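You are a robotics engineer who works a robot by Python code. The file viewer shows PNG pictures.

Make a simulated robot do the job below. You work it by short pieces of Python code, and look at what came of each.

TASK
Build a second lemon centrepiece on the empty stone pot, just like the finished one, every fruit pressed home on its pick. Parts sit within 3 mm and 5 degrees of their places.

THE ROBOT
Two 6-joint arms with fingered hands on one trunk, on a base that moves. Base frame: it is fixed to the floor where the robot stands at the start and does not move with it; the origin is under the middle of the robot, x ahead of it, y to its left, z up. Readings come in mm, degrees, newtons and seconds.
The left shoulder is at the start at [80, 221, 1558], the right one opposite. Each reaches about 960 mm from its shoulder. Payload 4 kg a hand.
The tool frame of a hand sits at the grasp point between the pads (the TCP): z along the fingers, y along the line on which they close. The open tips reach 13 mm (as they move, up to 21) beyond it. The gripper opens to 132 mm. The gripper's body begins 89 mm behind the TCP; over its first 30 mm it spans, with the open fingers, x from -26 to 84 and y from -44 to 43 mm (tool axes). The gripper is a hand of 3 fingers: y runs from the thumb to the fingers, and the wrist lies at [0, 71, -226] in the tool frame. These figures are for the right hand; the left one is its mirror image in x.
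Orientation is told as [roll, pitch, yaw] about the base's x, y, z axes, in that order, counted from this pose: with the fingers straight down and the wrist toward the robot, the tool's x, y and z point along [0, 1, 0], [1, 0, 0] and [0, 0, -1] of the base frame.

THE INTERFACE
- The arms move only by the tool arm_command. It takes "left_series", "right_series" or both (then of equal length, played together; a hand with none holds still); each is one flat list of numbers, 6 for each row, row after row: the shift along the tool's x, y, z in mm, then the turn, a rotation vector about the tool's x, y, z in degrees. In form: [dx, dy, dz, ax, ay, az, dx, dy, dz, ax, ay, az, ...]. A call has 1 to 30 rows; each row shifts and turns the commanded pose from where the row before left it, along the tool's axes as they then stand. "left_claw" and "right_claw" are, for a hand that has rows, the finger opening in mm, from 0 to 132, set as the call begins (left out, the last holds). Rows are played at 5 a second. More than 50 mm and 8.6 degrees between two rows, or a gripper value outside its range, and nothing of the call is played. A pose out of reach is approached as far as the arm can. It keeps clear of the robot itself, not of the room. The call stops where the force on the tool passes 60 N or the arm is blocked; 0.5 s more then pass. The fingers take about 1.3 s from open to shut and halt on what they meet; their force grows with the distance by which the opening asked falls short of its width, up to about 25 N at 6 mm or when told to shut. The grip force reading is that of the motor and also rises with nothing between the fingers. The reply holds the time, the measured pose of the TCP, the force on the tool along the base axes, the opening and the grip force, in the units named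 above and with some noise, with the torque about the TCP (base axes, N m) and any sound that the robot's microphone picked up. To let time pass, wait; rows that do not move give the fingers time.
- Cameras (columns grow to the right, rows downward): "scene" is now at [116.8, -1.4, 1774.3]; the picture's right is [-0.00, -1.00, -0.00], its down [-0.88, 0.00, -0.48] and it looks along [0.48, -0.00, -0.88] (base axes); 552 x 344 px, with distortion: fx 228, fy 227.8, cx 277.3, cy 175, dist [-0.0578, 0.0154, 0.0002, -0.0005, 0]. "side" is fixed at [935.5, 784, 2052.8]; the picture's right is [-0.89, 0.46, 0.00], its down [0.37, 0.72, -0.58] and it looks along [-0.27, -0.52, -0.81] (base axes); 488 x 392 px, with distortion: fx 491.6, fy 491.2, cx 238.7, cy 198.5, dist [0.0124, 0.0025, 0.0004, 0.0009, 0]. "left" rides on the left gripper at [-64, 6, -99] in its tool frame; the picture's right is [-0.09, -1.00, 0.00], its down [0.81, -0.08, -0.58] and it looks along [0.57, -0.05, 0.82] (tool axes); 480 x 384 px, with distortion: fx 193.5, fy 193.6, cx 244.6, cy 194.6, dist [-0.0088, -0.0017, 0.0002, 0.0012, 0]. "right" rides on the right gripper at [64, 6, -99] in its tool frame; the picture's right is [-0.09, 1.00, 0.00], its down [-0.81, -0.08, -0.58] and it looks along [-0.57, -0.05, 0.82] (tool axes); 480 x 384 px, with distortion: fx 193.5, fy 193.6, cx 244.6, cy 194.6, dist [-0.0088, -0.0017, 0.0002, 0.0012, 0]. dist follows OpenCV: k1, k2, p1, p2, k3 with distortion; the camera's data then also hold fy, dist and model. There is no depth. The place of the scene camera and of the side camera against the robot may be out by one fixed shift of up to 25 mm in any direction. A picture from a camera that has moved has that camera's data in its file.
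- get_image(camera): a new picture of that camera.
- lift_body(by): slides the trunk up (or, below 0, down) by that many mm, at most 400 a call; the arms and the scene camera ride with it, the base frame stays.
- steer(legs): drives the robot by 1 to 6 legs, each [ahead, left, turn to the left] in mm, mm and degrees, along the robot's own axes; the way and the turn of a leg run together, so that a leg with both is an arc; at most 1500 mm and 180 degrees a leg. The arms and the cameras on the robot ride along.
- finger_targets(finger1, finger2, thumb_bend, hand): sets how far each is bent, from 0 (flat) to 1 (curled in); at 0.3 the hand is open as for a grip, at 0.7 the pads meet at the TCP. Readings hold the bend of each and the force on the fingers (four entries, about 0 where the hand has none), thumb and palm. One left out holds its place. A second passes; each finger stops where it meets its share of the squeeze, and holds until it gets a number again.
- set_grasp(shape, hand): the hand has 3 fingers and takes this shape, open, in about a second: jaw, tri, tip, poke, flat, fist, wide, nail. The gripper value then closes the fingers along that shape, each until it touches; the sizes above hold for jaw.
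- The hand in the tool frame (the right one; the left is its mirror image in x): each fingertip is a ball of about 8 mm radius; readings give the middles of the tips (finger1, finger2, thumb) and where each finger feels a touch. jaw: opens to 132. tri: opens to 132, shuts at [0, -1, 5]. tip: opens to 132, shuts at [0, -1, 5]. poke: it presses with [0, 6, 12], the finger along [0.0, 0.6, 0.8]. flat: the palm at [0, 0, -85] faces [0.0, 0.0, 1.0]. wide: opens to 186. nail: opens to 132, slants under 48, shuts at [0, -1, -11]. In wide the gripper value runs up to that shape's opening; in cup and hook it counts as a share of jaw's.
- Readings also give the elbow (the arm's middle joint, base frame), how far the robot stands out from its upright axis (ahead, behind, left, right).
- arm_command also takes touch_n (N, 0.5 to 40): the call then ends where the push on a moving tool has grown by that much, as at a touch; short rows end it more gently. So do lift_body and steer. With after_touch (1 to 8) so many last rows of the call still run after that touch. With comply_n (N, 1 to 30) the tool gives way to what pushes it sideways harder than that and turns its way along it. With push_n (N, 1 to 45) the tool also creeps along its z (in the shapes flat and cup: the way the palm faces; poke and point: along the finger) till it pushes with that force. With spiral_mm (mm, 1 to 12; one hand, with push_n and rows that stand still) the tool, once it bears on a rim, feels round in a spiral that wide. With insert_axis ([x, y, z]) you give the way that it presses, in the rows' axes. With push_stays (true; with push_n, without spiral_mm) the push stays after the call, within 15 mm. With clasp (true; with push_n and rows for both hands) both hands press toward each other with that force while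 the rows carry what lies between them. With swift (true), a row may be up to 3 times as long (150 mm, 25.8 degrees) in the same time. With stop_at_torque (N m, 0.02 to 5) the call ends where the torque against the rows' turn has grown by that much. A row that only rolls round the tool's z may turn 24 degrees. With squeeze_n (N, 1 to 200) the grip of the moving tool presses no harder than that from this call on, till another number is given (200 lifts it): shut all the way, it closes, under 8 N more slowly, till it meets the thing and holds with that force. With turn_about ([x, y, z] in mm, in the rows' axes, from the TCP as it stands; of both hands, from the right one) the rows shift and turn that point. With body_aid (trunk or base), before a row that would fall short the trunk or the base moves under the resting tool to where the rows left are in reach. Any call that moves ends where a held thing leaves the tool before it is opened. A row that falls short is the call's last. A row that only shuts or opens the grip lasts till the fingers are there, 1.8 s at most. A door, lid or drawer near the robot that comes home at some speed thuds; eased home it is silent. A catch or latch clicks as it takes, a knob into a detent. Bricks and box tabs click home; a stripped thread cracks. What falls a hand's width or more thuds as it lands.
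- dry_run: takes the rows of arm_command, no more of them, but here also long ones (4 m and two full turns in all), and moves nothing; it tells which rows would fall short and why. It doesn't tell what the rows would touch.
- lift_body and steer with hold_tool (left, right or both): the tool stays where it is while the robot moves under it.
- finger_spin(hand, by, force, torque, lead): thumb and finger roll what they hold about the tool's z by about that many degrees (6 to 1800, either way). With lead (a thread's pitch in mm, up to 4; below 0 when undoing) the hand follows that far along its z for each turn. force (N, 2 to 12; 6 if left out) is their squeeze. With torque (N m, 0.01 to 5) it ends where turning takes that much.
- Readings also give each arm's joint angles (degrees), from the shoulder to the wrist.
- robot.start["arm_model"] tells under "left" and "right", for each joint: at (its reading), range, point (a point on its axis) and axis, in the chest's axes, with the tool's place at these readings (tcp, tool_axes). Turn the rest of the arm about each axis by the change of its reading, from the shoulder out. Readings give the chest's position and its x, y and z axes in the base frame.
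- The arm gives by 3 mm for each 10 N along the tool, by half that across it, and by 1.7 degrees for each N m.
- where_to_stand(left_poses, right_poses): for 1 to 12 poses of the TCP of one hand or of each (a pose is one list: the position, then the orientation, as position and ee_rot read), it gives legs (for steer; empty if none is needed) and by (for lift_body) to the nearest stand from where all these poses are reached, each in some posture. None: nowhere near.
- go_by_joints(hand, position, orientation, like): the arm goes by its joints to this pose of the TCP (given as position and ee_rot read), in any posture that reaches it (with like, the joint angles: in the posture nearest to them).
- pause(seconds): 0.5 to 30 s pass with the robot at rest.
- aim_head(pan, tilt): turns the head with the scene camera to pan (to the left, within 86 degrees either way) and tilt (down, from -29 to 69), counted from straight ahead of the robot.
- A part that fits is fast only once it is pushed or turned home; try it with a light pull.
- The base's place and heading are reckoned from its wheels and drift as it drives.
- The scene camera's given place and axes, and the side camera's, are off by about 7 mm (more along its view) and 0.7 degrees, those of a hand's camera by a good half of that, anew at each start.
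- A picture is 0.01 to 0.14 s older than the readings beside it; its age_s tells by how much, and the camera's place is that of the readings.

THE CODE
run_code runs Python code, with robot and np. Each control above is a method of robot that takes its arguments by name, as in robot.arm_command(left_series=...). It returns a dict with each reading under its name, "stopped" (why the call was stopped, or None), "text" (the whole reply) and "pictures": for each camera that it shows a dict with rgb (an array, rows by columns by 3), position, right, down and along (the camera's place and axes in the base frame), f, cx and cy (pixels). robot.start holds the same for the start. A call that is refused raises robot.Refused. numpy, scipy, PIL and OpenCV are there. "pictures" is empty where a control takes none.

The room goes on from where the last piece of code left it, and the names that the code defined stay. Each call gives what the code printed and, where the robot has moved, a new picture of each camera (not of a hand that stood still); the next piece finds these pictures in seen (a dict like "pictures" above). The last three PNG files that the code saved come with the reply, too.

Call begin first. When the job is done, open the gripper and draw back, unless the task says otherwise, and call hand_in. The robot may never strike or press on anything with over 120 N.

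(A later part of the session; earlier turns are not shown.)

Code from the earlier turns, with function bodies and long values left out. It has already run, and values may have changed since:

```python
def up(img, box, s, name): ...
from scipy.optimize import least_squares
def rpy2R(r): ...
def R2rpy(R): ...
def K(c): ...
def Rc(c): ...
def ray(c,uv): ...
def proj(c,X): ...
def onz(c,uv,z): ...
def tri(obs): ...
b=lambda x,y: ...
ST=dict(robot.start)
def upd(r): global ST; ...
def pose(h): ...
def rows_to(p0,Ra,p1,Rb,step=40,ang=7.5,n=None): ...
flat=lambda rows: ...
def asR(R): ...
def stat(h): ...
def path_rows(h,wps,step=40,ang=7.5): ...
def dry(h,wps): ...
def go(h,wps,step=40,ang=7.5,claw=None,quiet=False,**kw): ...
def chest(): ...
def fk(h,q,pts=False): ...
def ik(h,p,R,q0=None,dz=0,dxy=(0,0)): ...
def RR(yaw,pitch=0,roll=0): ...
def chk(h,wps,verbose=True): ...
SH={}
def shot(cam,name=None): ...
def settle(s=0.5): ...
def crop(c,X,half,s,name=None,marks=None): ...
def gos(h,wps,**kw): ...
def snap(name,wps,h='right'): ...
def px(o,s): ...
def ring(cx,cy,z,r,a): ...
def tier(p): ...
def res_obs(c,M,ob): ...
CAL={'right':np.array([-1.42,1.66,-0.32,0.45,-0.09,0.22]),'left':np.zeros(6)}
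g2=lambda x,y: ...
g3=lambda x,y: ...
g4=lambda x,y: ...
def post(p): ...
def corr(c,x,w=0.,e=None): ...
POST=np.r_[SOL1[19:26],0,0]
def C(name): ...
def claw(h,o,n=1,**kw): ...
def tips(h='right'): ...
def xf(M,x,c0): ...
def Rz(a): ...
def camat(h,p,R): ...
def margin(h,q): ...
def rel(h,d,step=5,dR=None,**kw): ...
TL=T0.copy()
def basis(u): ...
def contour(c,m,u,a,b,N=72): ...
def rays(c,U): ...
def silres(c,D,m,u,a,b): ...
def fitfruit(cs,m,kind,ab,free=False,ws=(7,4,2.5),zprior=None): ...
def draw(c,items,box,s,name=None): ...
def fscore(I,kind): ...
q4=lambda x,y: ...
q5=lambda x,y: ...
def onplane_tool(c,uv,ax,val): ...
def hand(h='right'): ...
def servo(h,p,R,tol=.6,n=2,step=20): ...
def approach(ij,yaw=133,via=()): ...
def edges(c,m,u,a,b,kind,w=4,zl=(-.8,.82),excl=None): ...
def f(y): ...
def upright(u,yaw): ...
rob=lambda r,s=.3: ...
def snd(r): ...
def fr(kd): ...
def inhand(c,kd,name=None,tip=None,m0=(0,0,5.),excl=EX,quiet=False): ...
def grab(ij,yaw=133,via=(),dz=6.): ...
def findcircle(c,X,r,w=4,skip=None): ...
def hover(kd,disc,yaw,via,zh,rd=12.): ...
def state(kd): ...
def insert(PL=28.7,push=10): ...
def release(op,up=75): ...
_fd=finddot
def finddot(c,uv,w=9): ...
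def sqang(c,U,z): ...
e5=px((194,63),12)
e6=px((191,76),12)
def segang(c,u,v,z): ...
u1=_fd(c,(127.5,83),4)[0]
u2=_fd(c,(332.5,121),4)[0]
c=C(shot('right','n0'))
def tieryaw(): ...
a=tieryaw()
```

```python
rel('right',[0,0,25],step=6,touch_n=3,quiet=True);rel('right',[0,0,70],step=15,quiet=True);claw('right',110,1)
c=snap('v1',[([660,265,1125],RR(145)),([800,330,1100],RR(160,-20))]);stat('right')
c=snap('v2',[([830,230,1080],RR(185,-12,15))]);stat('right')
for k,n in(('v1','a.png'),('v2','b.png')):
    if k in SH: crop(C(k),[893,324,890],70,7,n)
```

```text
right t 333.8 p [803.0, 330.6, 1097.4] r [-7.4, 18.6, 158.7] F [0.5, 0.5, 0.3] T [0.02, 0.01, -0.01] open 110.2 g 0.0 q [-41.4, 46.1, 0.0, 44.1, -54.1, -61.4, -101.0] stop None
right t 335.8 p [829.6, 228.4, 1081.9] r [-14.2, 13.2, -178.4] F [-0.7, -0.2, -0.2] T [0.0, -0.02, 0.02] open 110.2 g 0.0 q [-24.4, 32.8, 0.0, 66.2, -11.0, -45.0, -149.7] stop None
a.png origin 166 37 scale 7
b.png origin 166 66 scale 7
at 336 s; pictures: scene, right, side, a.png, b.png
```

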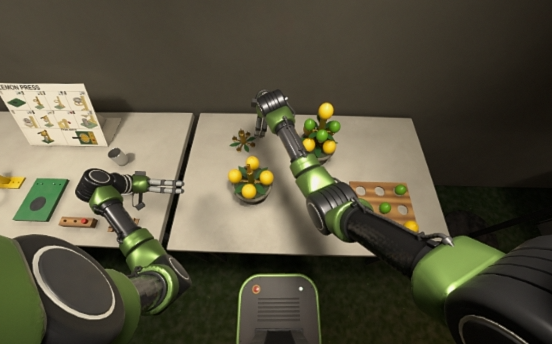

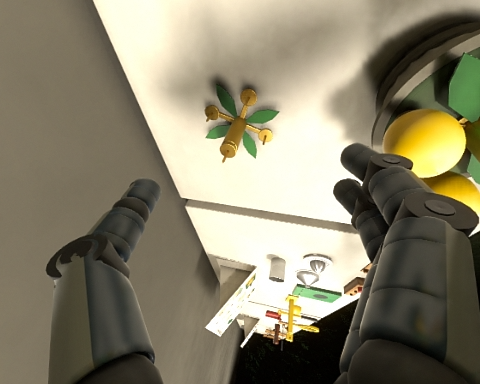

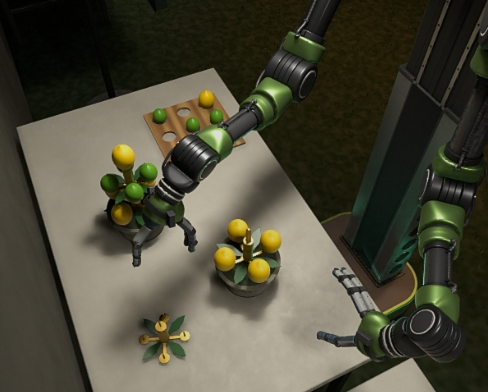

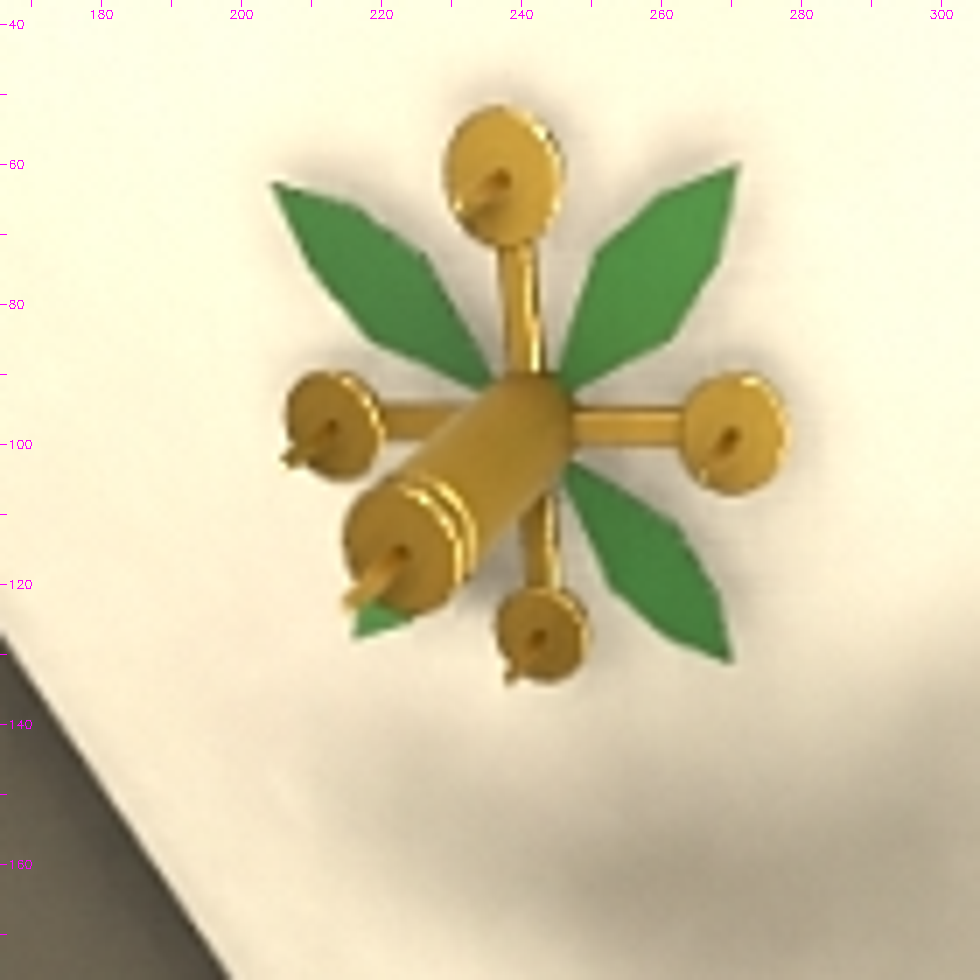

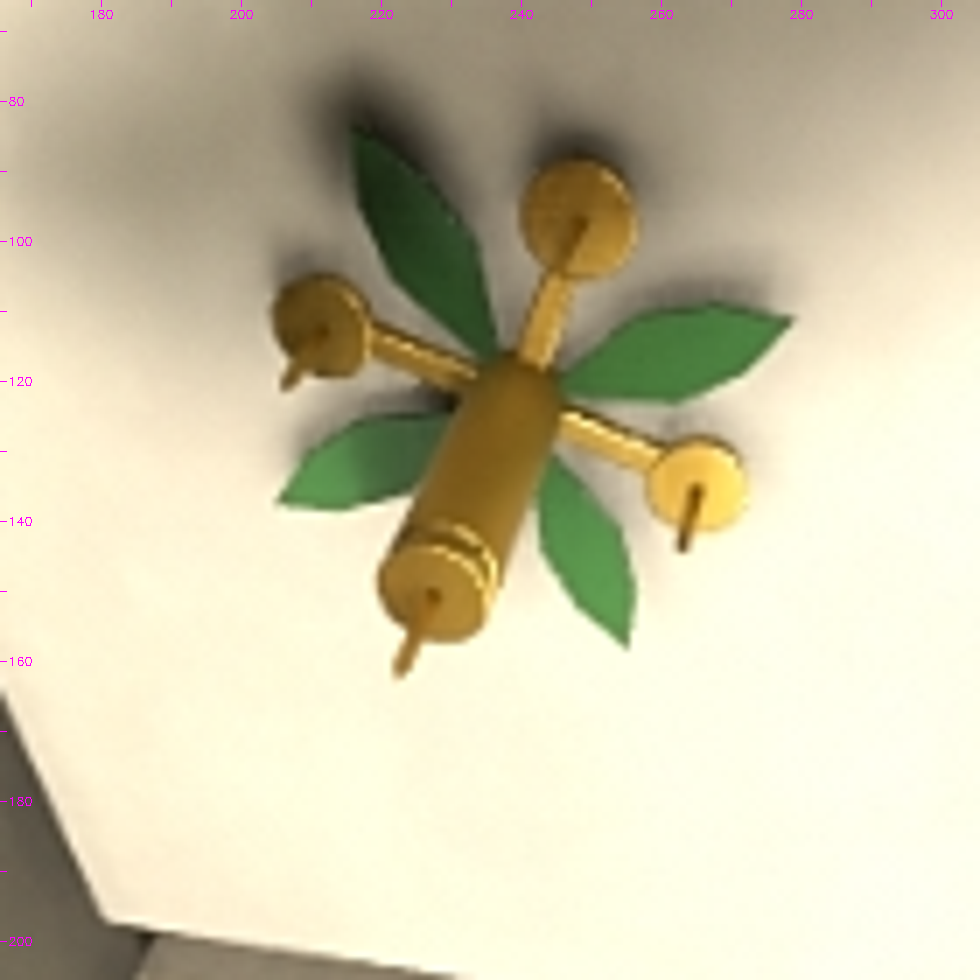

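```python
w1=px((166,37),7);w2=px((166,66),7)
OU={'v1':dict(leaf=[w1(271,182),w1(740,163),w1(733,664),w1(352,638)],disc=[w1(504,177),w1(735,434),w1(335,426),w1(543,636)],tip=[w1(285,463),w1(510,682)],top=[w1(403,552)],ttip=[w1(346,604)]),
'v2':dict(leaf=[w2(352,125),w2(795,319),w2(628,651),w2(276,501)],disc=[w2(580,219),w2(698,486),w2(322,328)],tip=[w2(284,390),w2(682,551)],top=[w2(434,593)],ttip=[w2(397,677)])}
def utier(p):
    cx,cy,a,zl,rl,zt,ztt,zd,rd,zp=p
    return dict(leaf=ring(cx,cy,zl,rl,a+45),disc=ring(cx,cy,zd,rd,a),tip=ring(cx,cy,zp,rd,a),top=np.array([[cx,cy,zt]]),ttip=np.array([[cx,cy,ztt]]))
s=least_squares(lambda x:np.concatenate([res_obs(C(k),utier(x),o) for k,o in OU.items()]),[893,324,-25,866,70,935,964,858,50,882],loss='soft_l1');print(s.x,s.fun.std());UT=s.x.copy()
gos('right',[([760,250,1130],RR(170,-10,5)),([640,180,1190],RR(160,-10)),([600,-50,1200],RR(150,-15)),([580,-250,1200],RR(130,-15))])
wl=[([600,520,1150],RR(-125,-15,-35)),([720,480,1190],RR(-140,-15,0))]
gos('left',wl)
```

```text
[894.61 320.01 -22.13 864.67  73.43 933.48 960.49 858.63  50.16 886.27] 0.21699112210241855
right t 340.6 p [580.2, -250.7, 1201.6] r [-11.4, 9.6, 129.5] F [-0.5, 0.2, -0.1] T [0.01, 0.01, 0.02] open 110.2 g 0.0 q [23.4, 3.1, 0.0, 133.6, -12.3, -87.2, -154.6] stop None
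left t 344.2 p [721.1, 480.2, 1190.8] r [9.9, 11.3, -139.0] F [-0.3, 0.5, 0.2] T [0.04, 0.02, 0.02] open 132.1 g 0.1 q [8.6, 16.2, 0.0, 112.8, -18.1, -79.6, -149.8] stop None
at 344 s; pictures: scene, right, left, side
```

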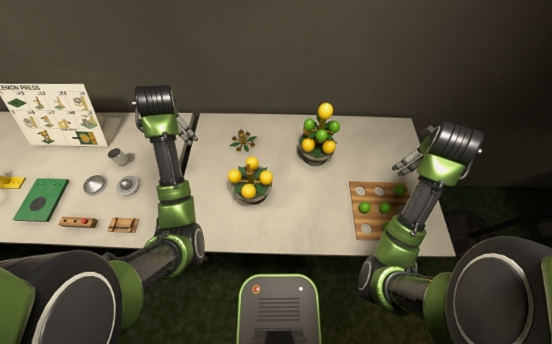

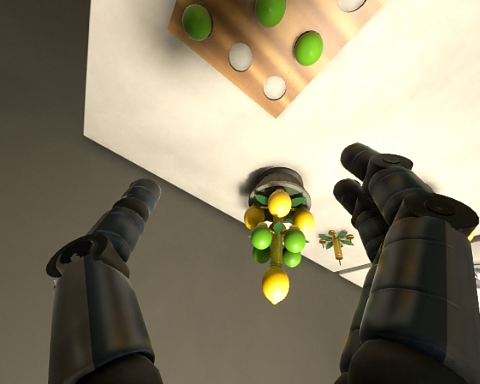

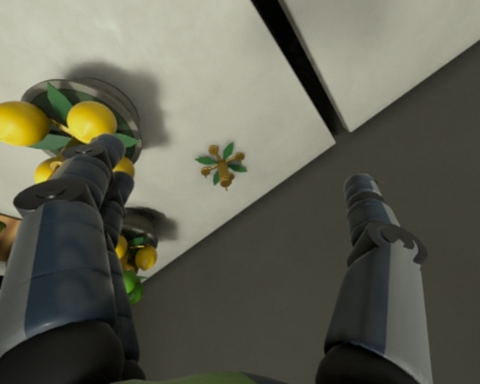

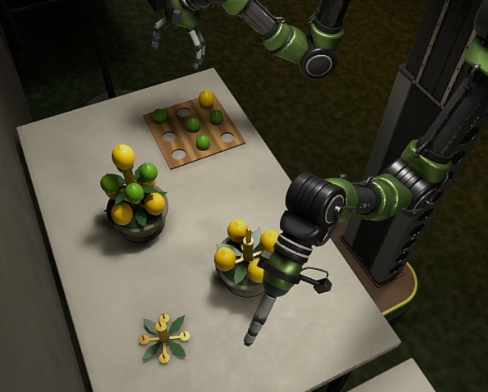

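```python
r=upd(robot.lift_body(by=-160));stat('left');stat('right');print(ST['left_elbow'],ST['right_elbow'],ST['chest position'])
wl=[([860,420,1050],RR(-150,-5)),([894.6,320,1010],RR(-160))]
chk('left',wl+[([894.6,320,915],RR(-160))]);print(dry('left',wl+[([894.6,320,915],RR(-160))]))
r=gos('left',wl,claw=56);settle();print(ST['left_elbow'],ST['chest position'])
c=C(shot('left','lu1'));crop(c,[894,320,890],80,6,'a.png',marks=np.vstack(list(utier(UT).values())))
```

```text
left t 346.6 p [721.7, 479.8, 1030.1] r [9.9, 11.4, -139.0] F [0.3, -0.3, 0.0] T [-0.02, 0.06, 0.01] open 132.1 g 0.0 q [8.5, 16.3, 0.0, 112.8, -18.1, -79.6, -149.8] stop None
right t 346.6 p [580.7, -251.5, 1043.1] r [-11.4, 9.6, 129.5] F [0.0, -0.2, -0.1] T [-0.02, 0.03, -0.01] open 110.2 g 0.0 q [23.3, 3.2, 0.0, 133.6, -12.3, -87.2, -154.5] stop None
[320.0, 393.0, 1052.9] [233.0, -96.8, 1025.0] [104.2, 150.9, 1399.4]
  [ 860.  420. 1050.] [   1.   42.    0.   75.  -19.  -77. -153.] err 0.0
  [ 894.6  320.  1010. ] [  -7.   50.    0.   54.  -18.  -68. -152.] err 0.0
  [894.6 320.  915. ] [  -7.   50.    0.   38.  -21.  -53. -146.] err 0.0
every row is in reach
left fingertips at the last pose, as now bent (base frame): [[819.0, 306.0, 910.0], [828.0, 284.0, 910.0], [964.0, 346.0, 911.0]]
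left t 348.5 p [893.7, 318.3, 1009.3] r [-0.5, 0.0, -160.0] F [0.5, 0.5, -0.7] T [-0.02, 0.0, 0.03] open 52.7 g 0.0 q [-6.9, 49.0, 0.0, 56.4, -18.3, -69.6, -152.5] stop None
[485.5, 334.1, 1181.5] [104.1, 148.4, 1398.4]
a.png origin 165 48 scale 6
at 349 s; pictures: scene, right, left, side, a.png
```

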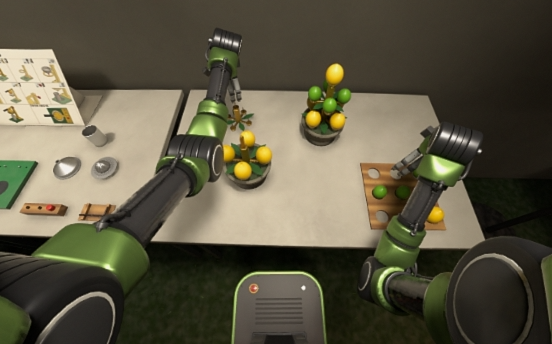

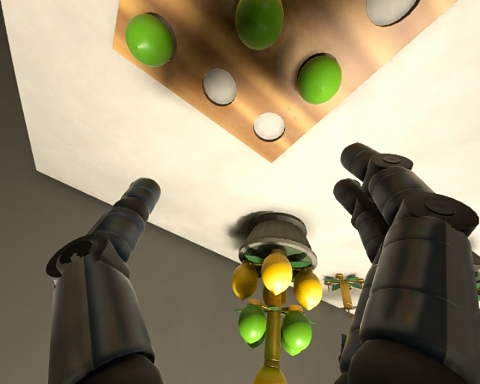

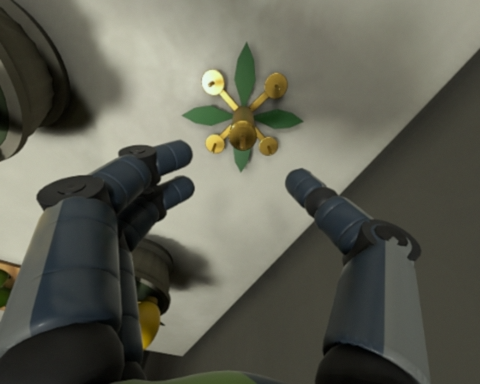

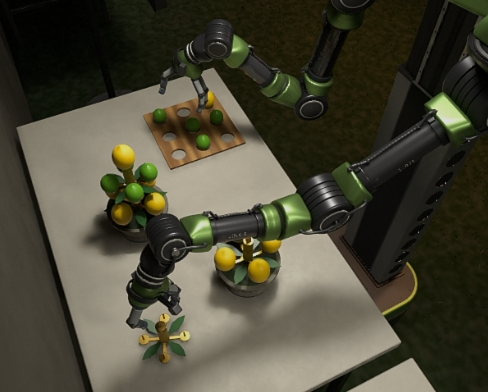

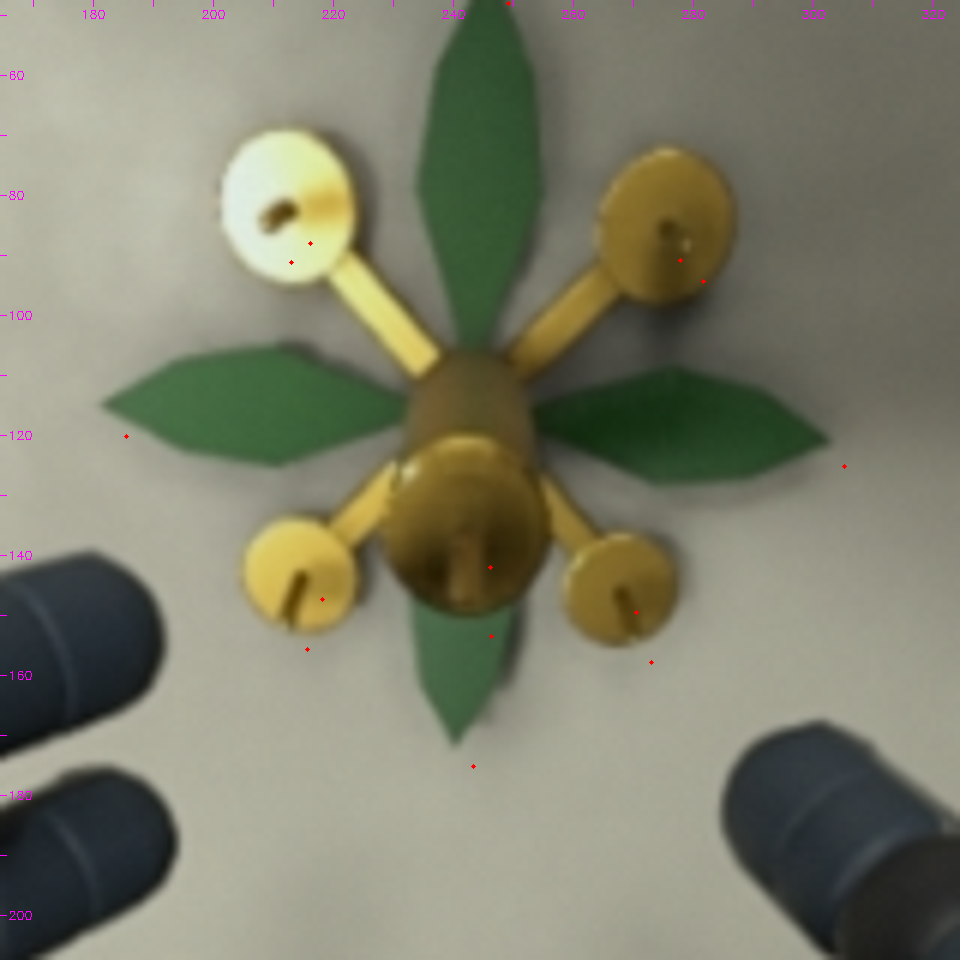

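```python
z1=px((165,48),6)
OL=dict(leaf=[z1(100,404),z1(832,440),z1(455,748)],disc=[z1(289,207),z1(667,227),z1(301,576),z1(620,591)],tip=[z1(268,226),z1(289,629)],top=[z1(466,530)])
FT=np.array(ST['left_fingertips']);FU=np.array([z1(78,640),z1(102,843),z1(806,806)]);print(FT)
def f(x):
    c=corr(SH['lu1'],x[:6],.5);U=UT.copy();U[:2]+=x[6:8]
    return np.r_[np.array(res_obs(c,utier(U),OL))/.5,((proj(c,FT@c['hR'].T+c['hp'])-FU)/1.2).ravel(),x[:3]/3,x[3:6]/.3,x[6:8]/2]
s=least_squares(f,np.zeros(8));print(s.x,s.fun.round(1))
CAL['left']=s.x[:6].copy();UTL=UT.copy();UTL[:2]+=s.x[6:8]
c=servo('left',[UTL[0],UTL[1],975],RR(-160),n=2,step=10)
r=rel('left',np.array([UTL[0],UTL[1],919])-c['hp'],step=6,touch_n=3);settle()
c=C(shot('left','lu2'));print(c['hp']);crop(c,(245,170),100,5,'a.png',marks=np.vstack(list(utier(UTL).values())+[c['hp']+c['hR']@[0,0,4.5]]))
```

```text
[[-12.   36.5   4.7]
 [ 12.2  36.5   5.5]
 [  0.1 -37.3   3.7]]
[ 4.05 -2.19  0.87  0.15 -0.01 -0.2  -1.62  0.89] [ 0.5  0.8 -0.  -0.   0.6 -0.2 -0.3  0.6 -0.6  0.3  0.7  0.1  0.7 -0.4 -0.6 -0.8 -0.9 -1.5  0.4  1.  -0.  -0.6  0.1 -0.  -0.1  0.8  1.3 -0.7  0.3  0.5 -0.
 -0.7 -0.8  0.4]
left t 355.2 p [894.0, 322.4, 919.6] r [0.2, 0.0, -160.1] F [-0.1, -0.3, -1.2] T [-0.02, 0.03, 0.04] open 55.5 g 0.0 q [-6.5, 48.1, 0.0, 43.3, -20.1, -56.0, -147.5] stop None
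[893.05 321.76 919.91]
a.png origin 145 70 scale 5
at 356 s; pictures: scene, left, side, a.png
```

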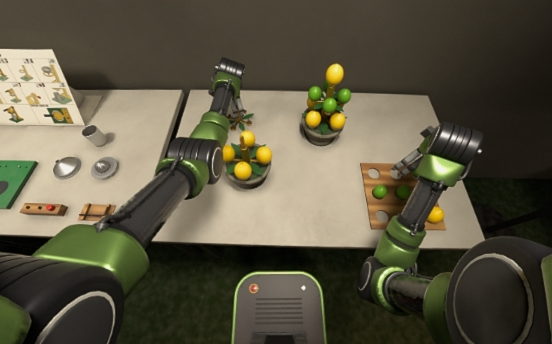

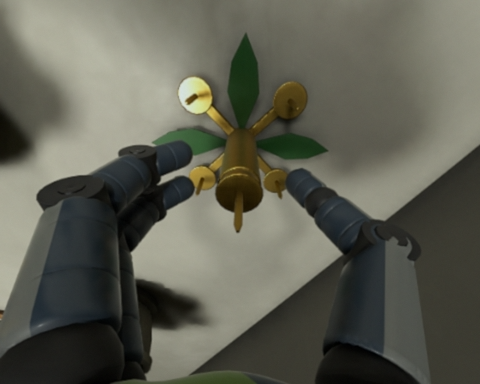

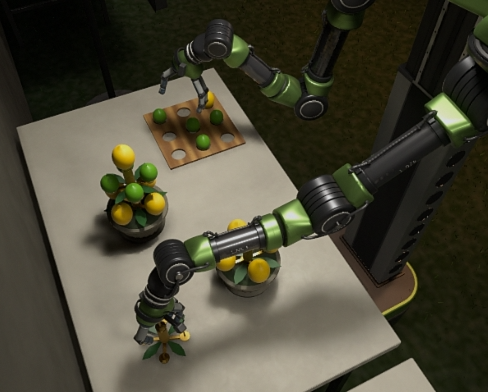

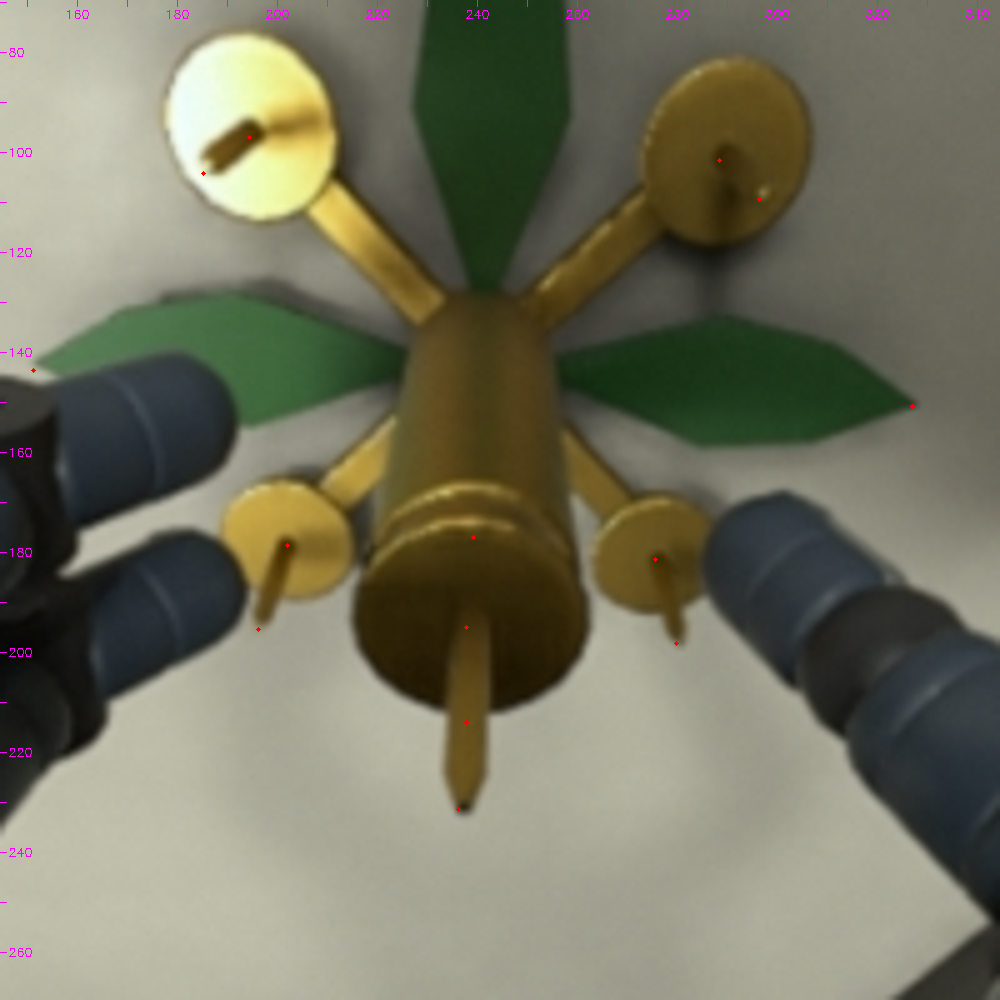

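```python
for z in(1095,1170):
    for yaw in(-150,-163,-170):
        q,e=ik('left',[631,260,z],RR(yaw),[0,20,0,100,-30,-80,-150],dz=160);print(z,yaw,q.round(),round(e))
r=gos('left',[(ST['left_position'],RR(-139))],ang=4)
if r is not None:
    c=servo('left',[UTL[0],UTL[1],919],RR(-139),n=2,step=10);print(c['hp'])
    c=C(shot('left','lu3'))
    claw('left',0,4,squeeze_n=6);claw('left',0,6,squeeze_n=20);stat('left');tips('left')
    rel('left',[0,0,20],step=5);rel('left',[-10,0,60],step=15);settle();tips('left')
    c=C(shot('left','lu4'));c3=C('lu3');X=(np.vstack(list(utier(UTL).values()))-c3['hp'])@c3['hR']@c['hR'].T+c['hp']
    crop(c,(245,140),110,5,'a.png',marks=X)
```

```text
1095 -150 [ -20.    9.    0.  109.  -30.  -90. -137.] 0
1095 -163 [ -19.    8.    0.  111.  -22.  -85. -149.] 0
1095 -170 [ -18.    7.    0.  112.  -18.  -82. -156.] 0
1170 -150 [ -20.   14.    0.  116.  -30. -100. -143.] 0
1170 -163 [ -19.   13.    0.  118.  -22.  -96. -153.] 0
1170 -170 [ -18.   12.    0.  118.  -18.  -94. -159.] 0
left t 358.1 p [892.9, 320.9, 918.7] r [-0.3, 0.1, -139.1] F [-0.7, -0.2, -0.1] T [0.03, -0.03, -0.01] open 55.5 g 0.1 q [-8.4, 53.5, 0.0, 32.9, -33.6, -62.2, -121.2] stop None
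[893.32 321.41 918.79]
left t 364.8 p [893.3, 320.7, 918.8] r [0.3, 0.0, -138.7] F [-0.3, 1.0, -0.2] T [-0.05, 0.01, 0.01] open 17.0 g 20.1 q [-8.3, 53.5, 0.0, 32.8, -33.5, -61.9, -120.6] stop None
  tips [[-11.7, 15.6, 5.2], [11.9, 16.4, 5.1], [-0.8, -15.7, 3.1]] ff [9.6, 9.3, 0.0, 0.0, 17.9, 0.0]
left t 366.1 p [893.4, 320.4, 940.6] r [0.3, 0.1, -138.7] F [0.6, 0.2, -2.4] T [0.02, 0.0, -0.01] open 17.0 g 20.0 q [-8.3, 52.1, 0.0, 39.2, -32.3, -66.0, -123.5] stop None
left t 368.1 p [883.7, 319.3, 998.5] r [0.3, 0.1, -138.7] F [0.1, 0.0, -3.7] T [0.0, -0.02, -0.02] open 17.0 g 20.6 q [-8.6, 49.8, 0.0, 53.4, -30.3, -76.3, -129.8] stop None
  tips [[-11.7, 15.6, 5.2], [11.9, 16.4, 5.1], [-0.8, -15.7, 3.1]] ff [10.4, 9.7, 0.0, 0.1, 18.4, 0.0]
a.png origin 135 30 scale 5
at 369 s; pictures: scene, left, side, a.png
```

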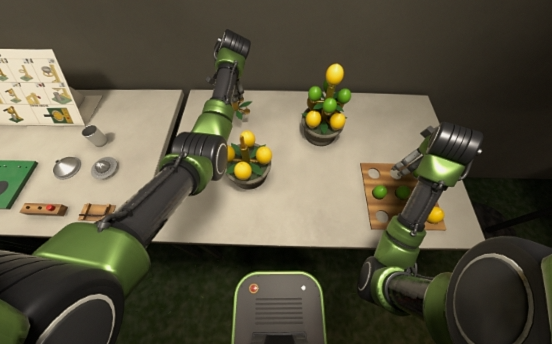

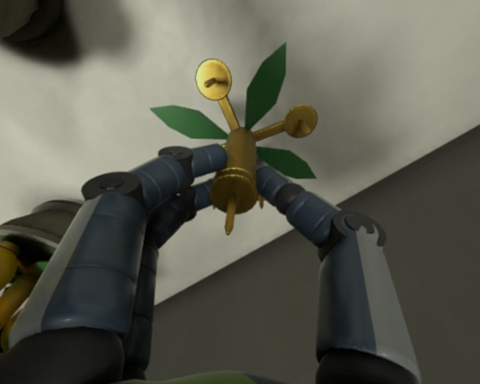

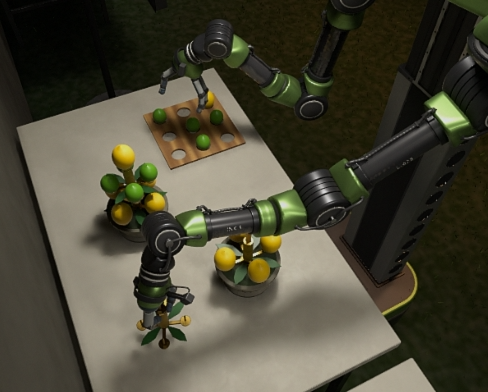

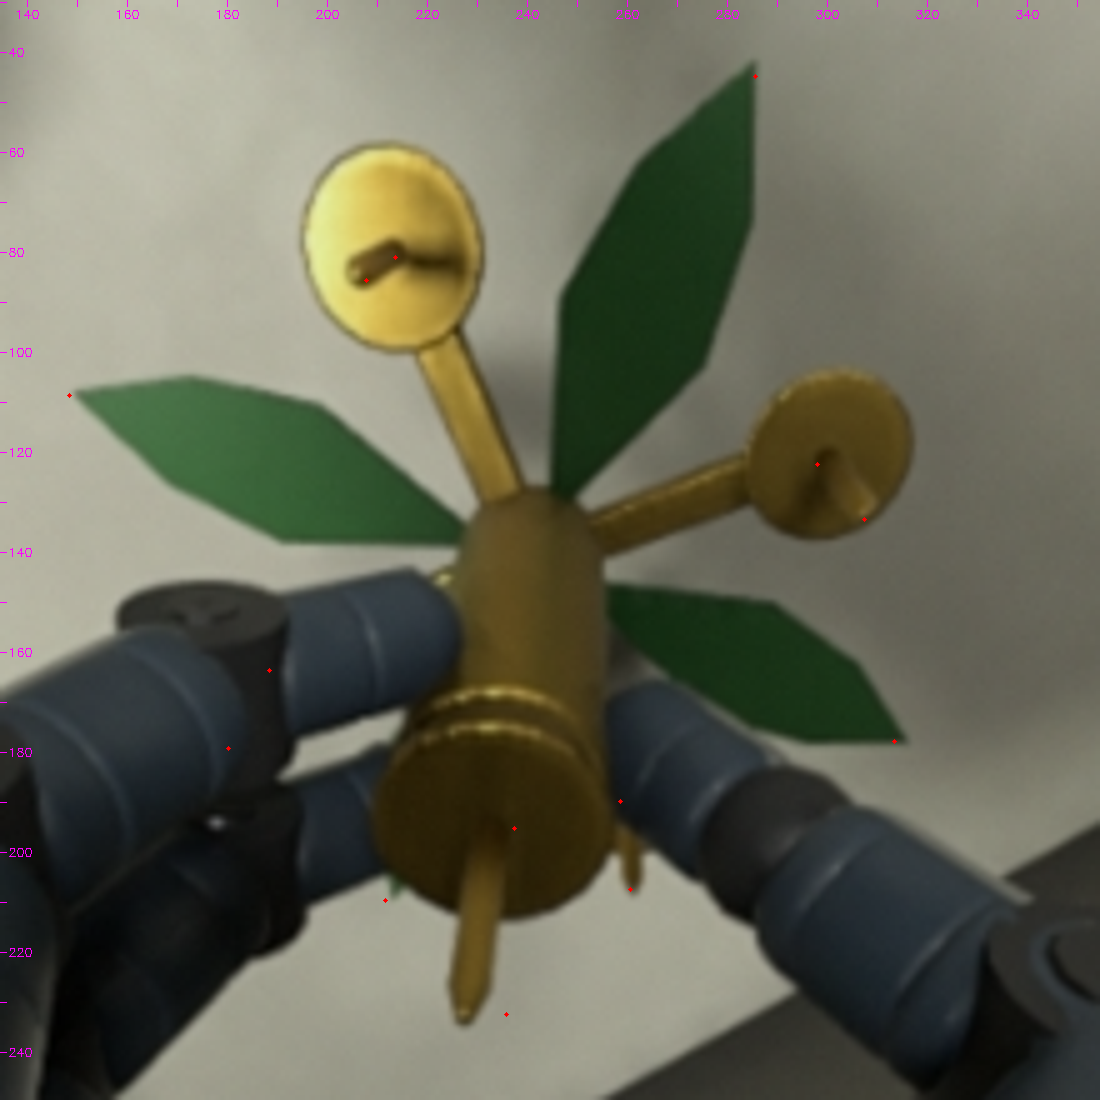

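```python
r=upd(robot.lift_body(by=160));stat('left');stat('right');print(ST['chest position'])
Rv=Rz(-30)@RR(177,0,55)
wr=[([560,-100,1170],RR(145,-15,20)),([560,120,1085],Rv)]
chk('right',wr);print(dry('right',wr),camat('right',wr[-1][0],Rv)['position'])
wl=[([780,350,1200],RR(-150,0)),([650,300,1230],RR(-150,0,-20)),([640,270,1230],RR(-150,10,-45))]
chk('left',wl);print(dry('left',wl))
```

```text
left t 371.2 p [885.0, 317.7, 1156.9] r [0.3, 0.1, -138.7] F [-0.1, 0.4, -2.8] T [0.0, 0.0, 0.0] open 17.1 g 19.8 q [-8.6, 49.9, 0.0, 53.3, -30.3, -76.4, -129.8] stop None
right t 371.2 p [580.2, -252.1, 1199.7] r [-11.4, 9.5, 129.5] F [-0.2, -0.4, 0.1] T [0.0, 0.0, 0.01] open 110.2 g 0.0 q [23.4, 3.0, 0.0, 133.8, -12.2, -87.3, -154.6] stop None
[106.4, 150.0, 1557.5]
  [ 560. -100. 1170.] [  13.   -8.    0.  138.    1.  -84. -146.] err 0.0
  [ 560.  120. 1085.] [ -16.  -22.    0.  122.   -4.  -38. -107.] err 0.0
every row is in reach
right fingertips at the last pose, as now bent (base frame): [[506.0, 153.0, 1076.0], [514.0, 164.0, 1096.0], [616.0, 91.0, 1081.0]] [ 494.76   24.68 1090.77]
  [ 780.  350. 1200.] [  -6.   33.    0.   91.  -22.  -90. -151.] err 0.0
  [ 650.  300. 1230.] [  -4.   19.    0.  121.   -5. -106. -143.] err 0.0
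  [ 640.  270. 1230.] [   5.   20.    0.  113.   25. -106. -134.] err 0.0
every row is in reach
left fingertips at the last pose, as now bent (base frame): [[620.0, 272.0, 1229.0], [632.0, 256.0, 1242.0], [653.0, 273.0, 1222.0]]
at 371 s; pictures: scene, right, left, side
```

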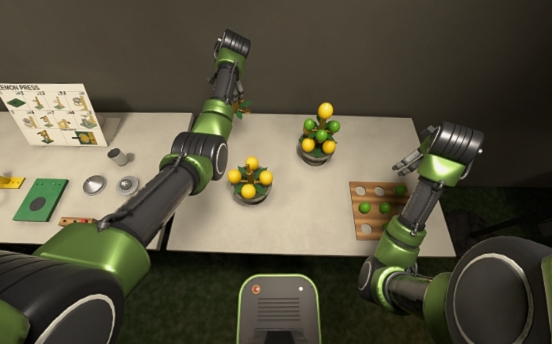

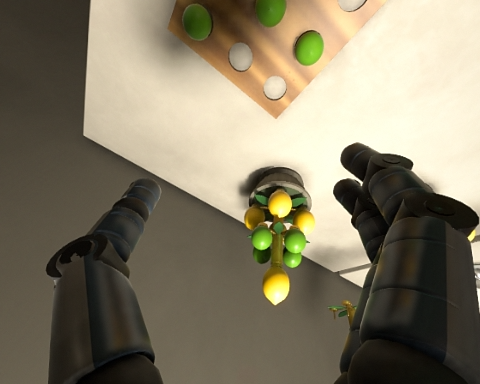

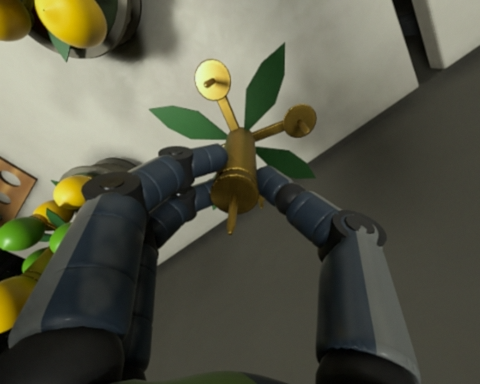

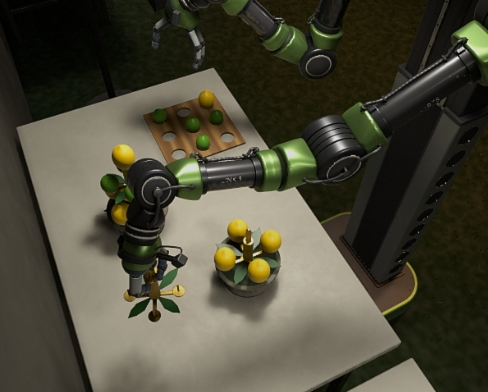

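```python
gos('right',wr,claw=132)
wl=[([780,350,1200],RR(-150,0)),([630,270,1225],RR(-150,12,-28))]
gos('left',wl,step=25,ang=4);settle();tips('left')
cl=C(shot('left','lu5'));c=C(shot('right','ru5'));Xb=cl['hp']+cl['hR']@[0,0,68]
crop(c,Xb,65,8,'a.png')
```

```text
right t 373.9 p [561.2, 120.1, 1085.0] r [-54.7, -2.5, 148.0] F [1.1, -0.1, -0.3] T [-0.04, 0.0, 0.01] open 131.8 g 0.1 q [-17.6, -22.6, 0.0, 122.7, -6.7, -38.3, -105.2] stop None
left t 377.8 p [629.8, 270.1, 1224.5] r [19.9, -23.5, -156.7] F [-0.6, -0.3, -2.0] T [0.11, -0.05, 0.02] open 17.1 g 20.1 q [-2.9, 21.8, 0.0, 115.4, 6.3, -114.0, -139.6] stop None
  tips [[-12.5, 14.8, 5.0], [12.4, 15.1, 4.8], [-0.8, -15.7, 3.1]] ff [11.2, 10.6, 0.1, 0.0, 18.9, 0.0]
a.png origin 206 189 scale 8
at 378 s; pictures: scene, right, left, side, a.png
```

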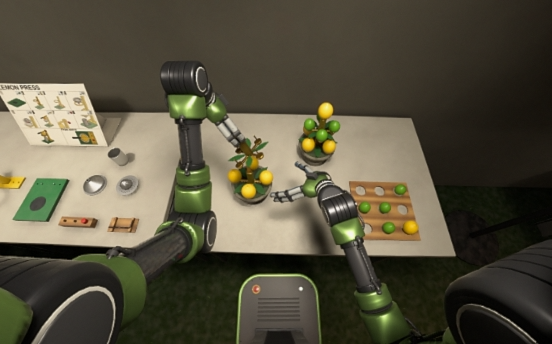

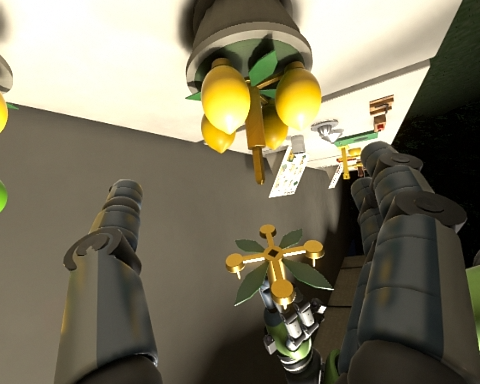

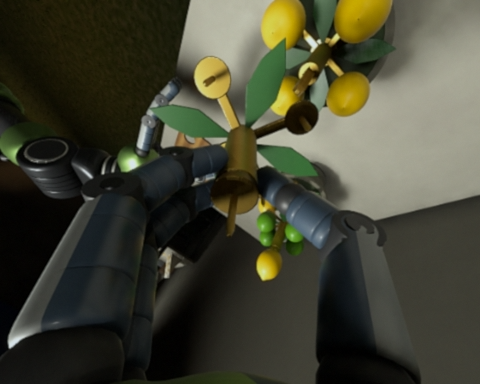

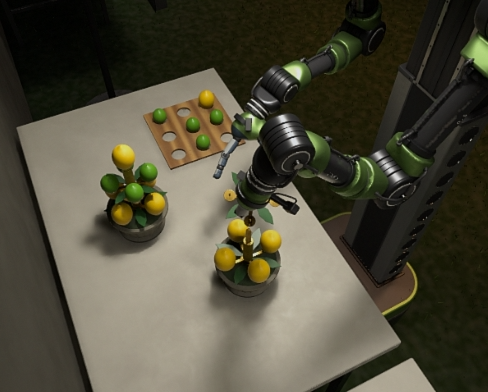

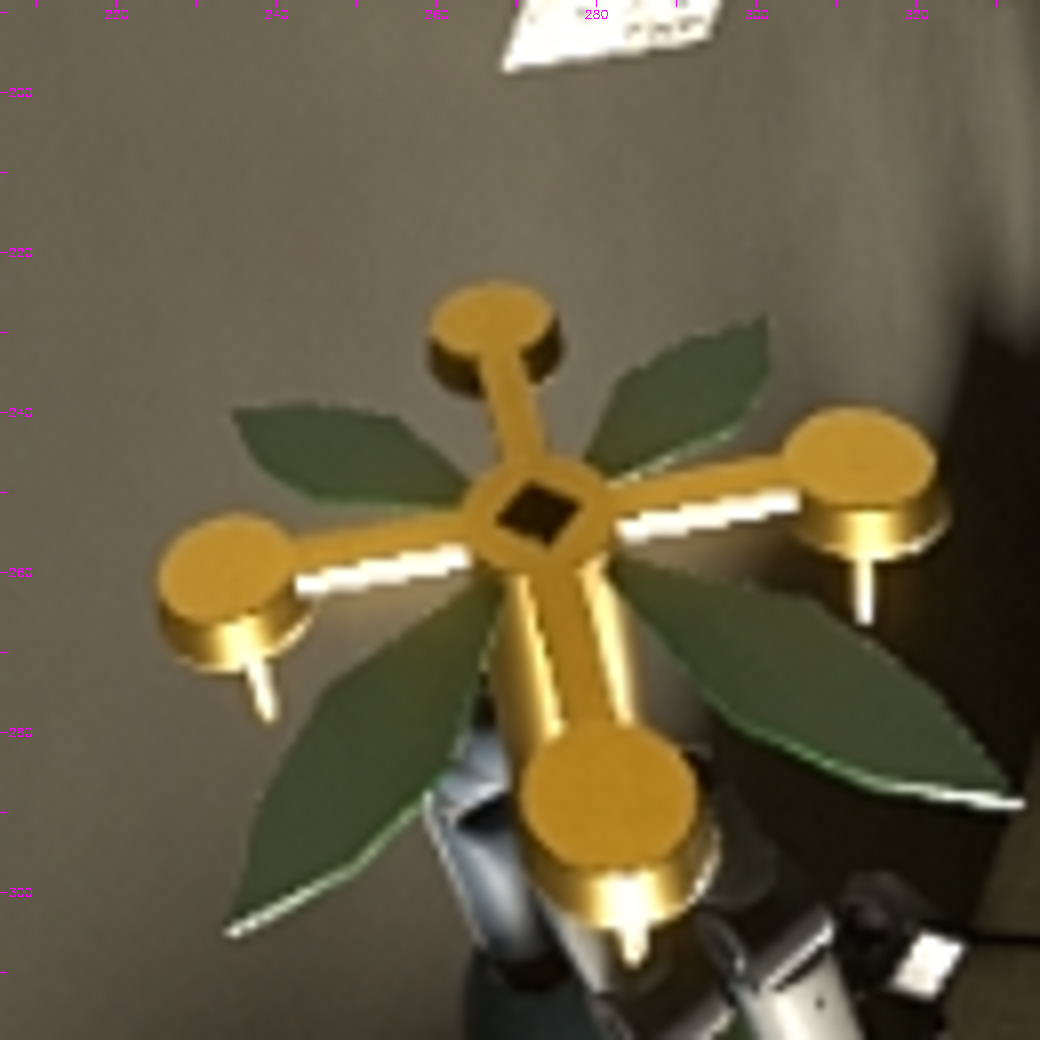

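```python
gos('left',[([631,260,1200],RR(-165,0,0)),([631,260,1175],RR(-165))],step=15,ang=4);settle(1);tips('left')
cl=C(shot('left','lu6'));c=C(shot('right','ru6'))
crop(cl,(245,135),110,5,'a.png',marks=np.vstack([tier(TL)['leaf'],tier(TL)['disc']+[0,0,72],post(POST)['top']]));crop(c,[631,260,1110],70,8,'b.png',marks=post(POST)['top'])
```

```text
left t 381.1 p [630.9, 260.6, 1174.3] r [0.0, 0.0, -165.3] F [-0.3, 0.5, -4.0] T [-0.01, -0.01, 0.02] open 17.1 g 19.6 q [-18.8, 12.9, 0.0, 119.0, -21.0, -96.2, -155.7] stop None
  tips [[-12.5, 14.8, 5.0], [12.4, 15.1, 4.8], [-0.8, -15.7, 3.1]] ff [11.1, 11.6, 0.0, 0.1, 18.0, 0.0]
a.png origin 135 25 scale 5
b.png origin 193 138 scale 8
at 382 s; pictures: scene, left, side, a.png, b.png
```

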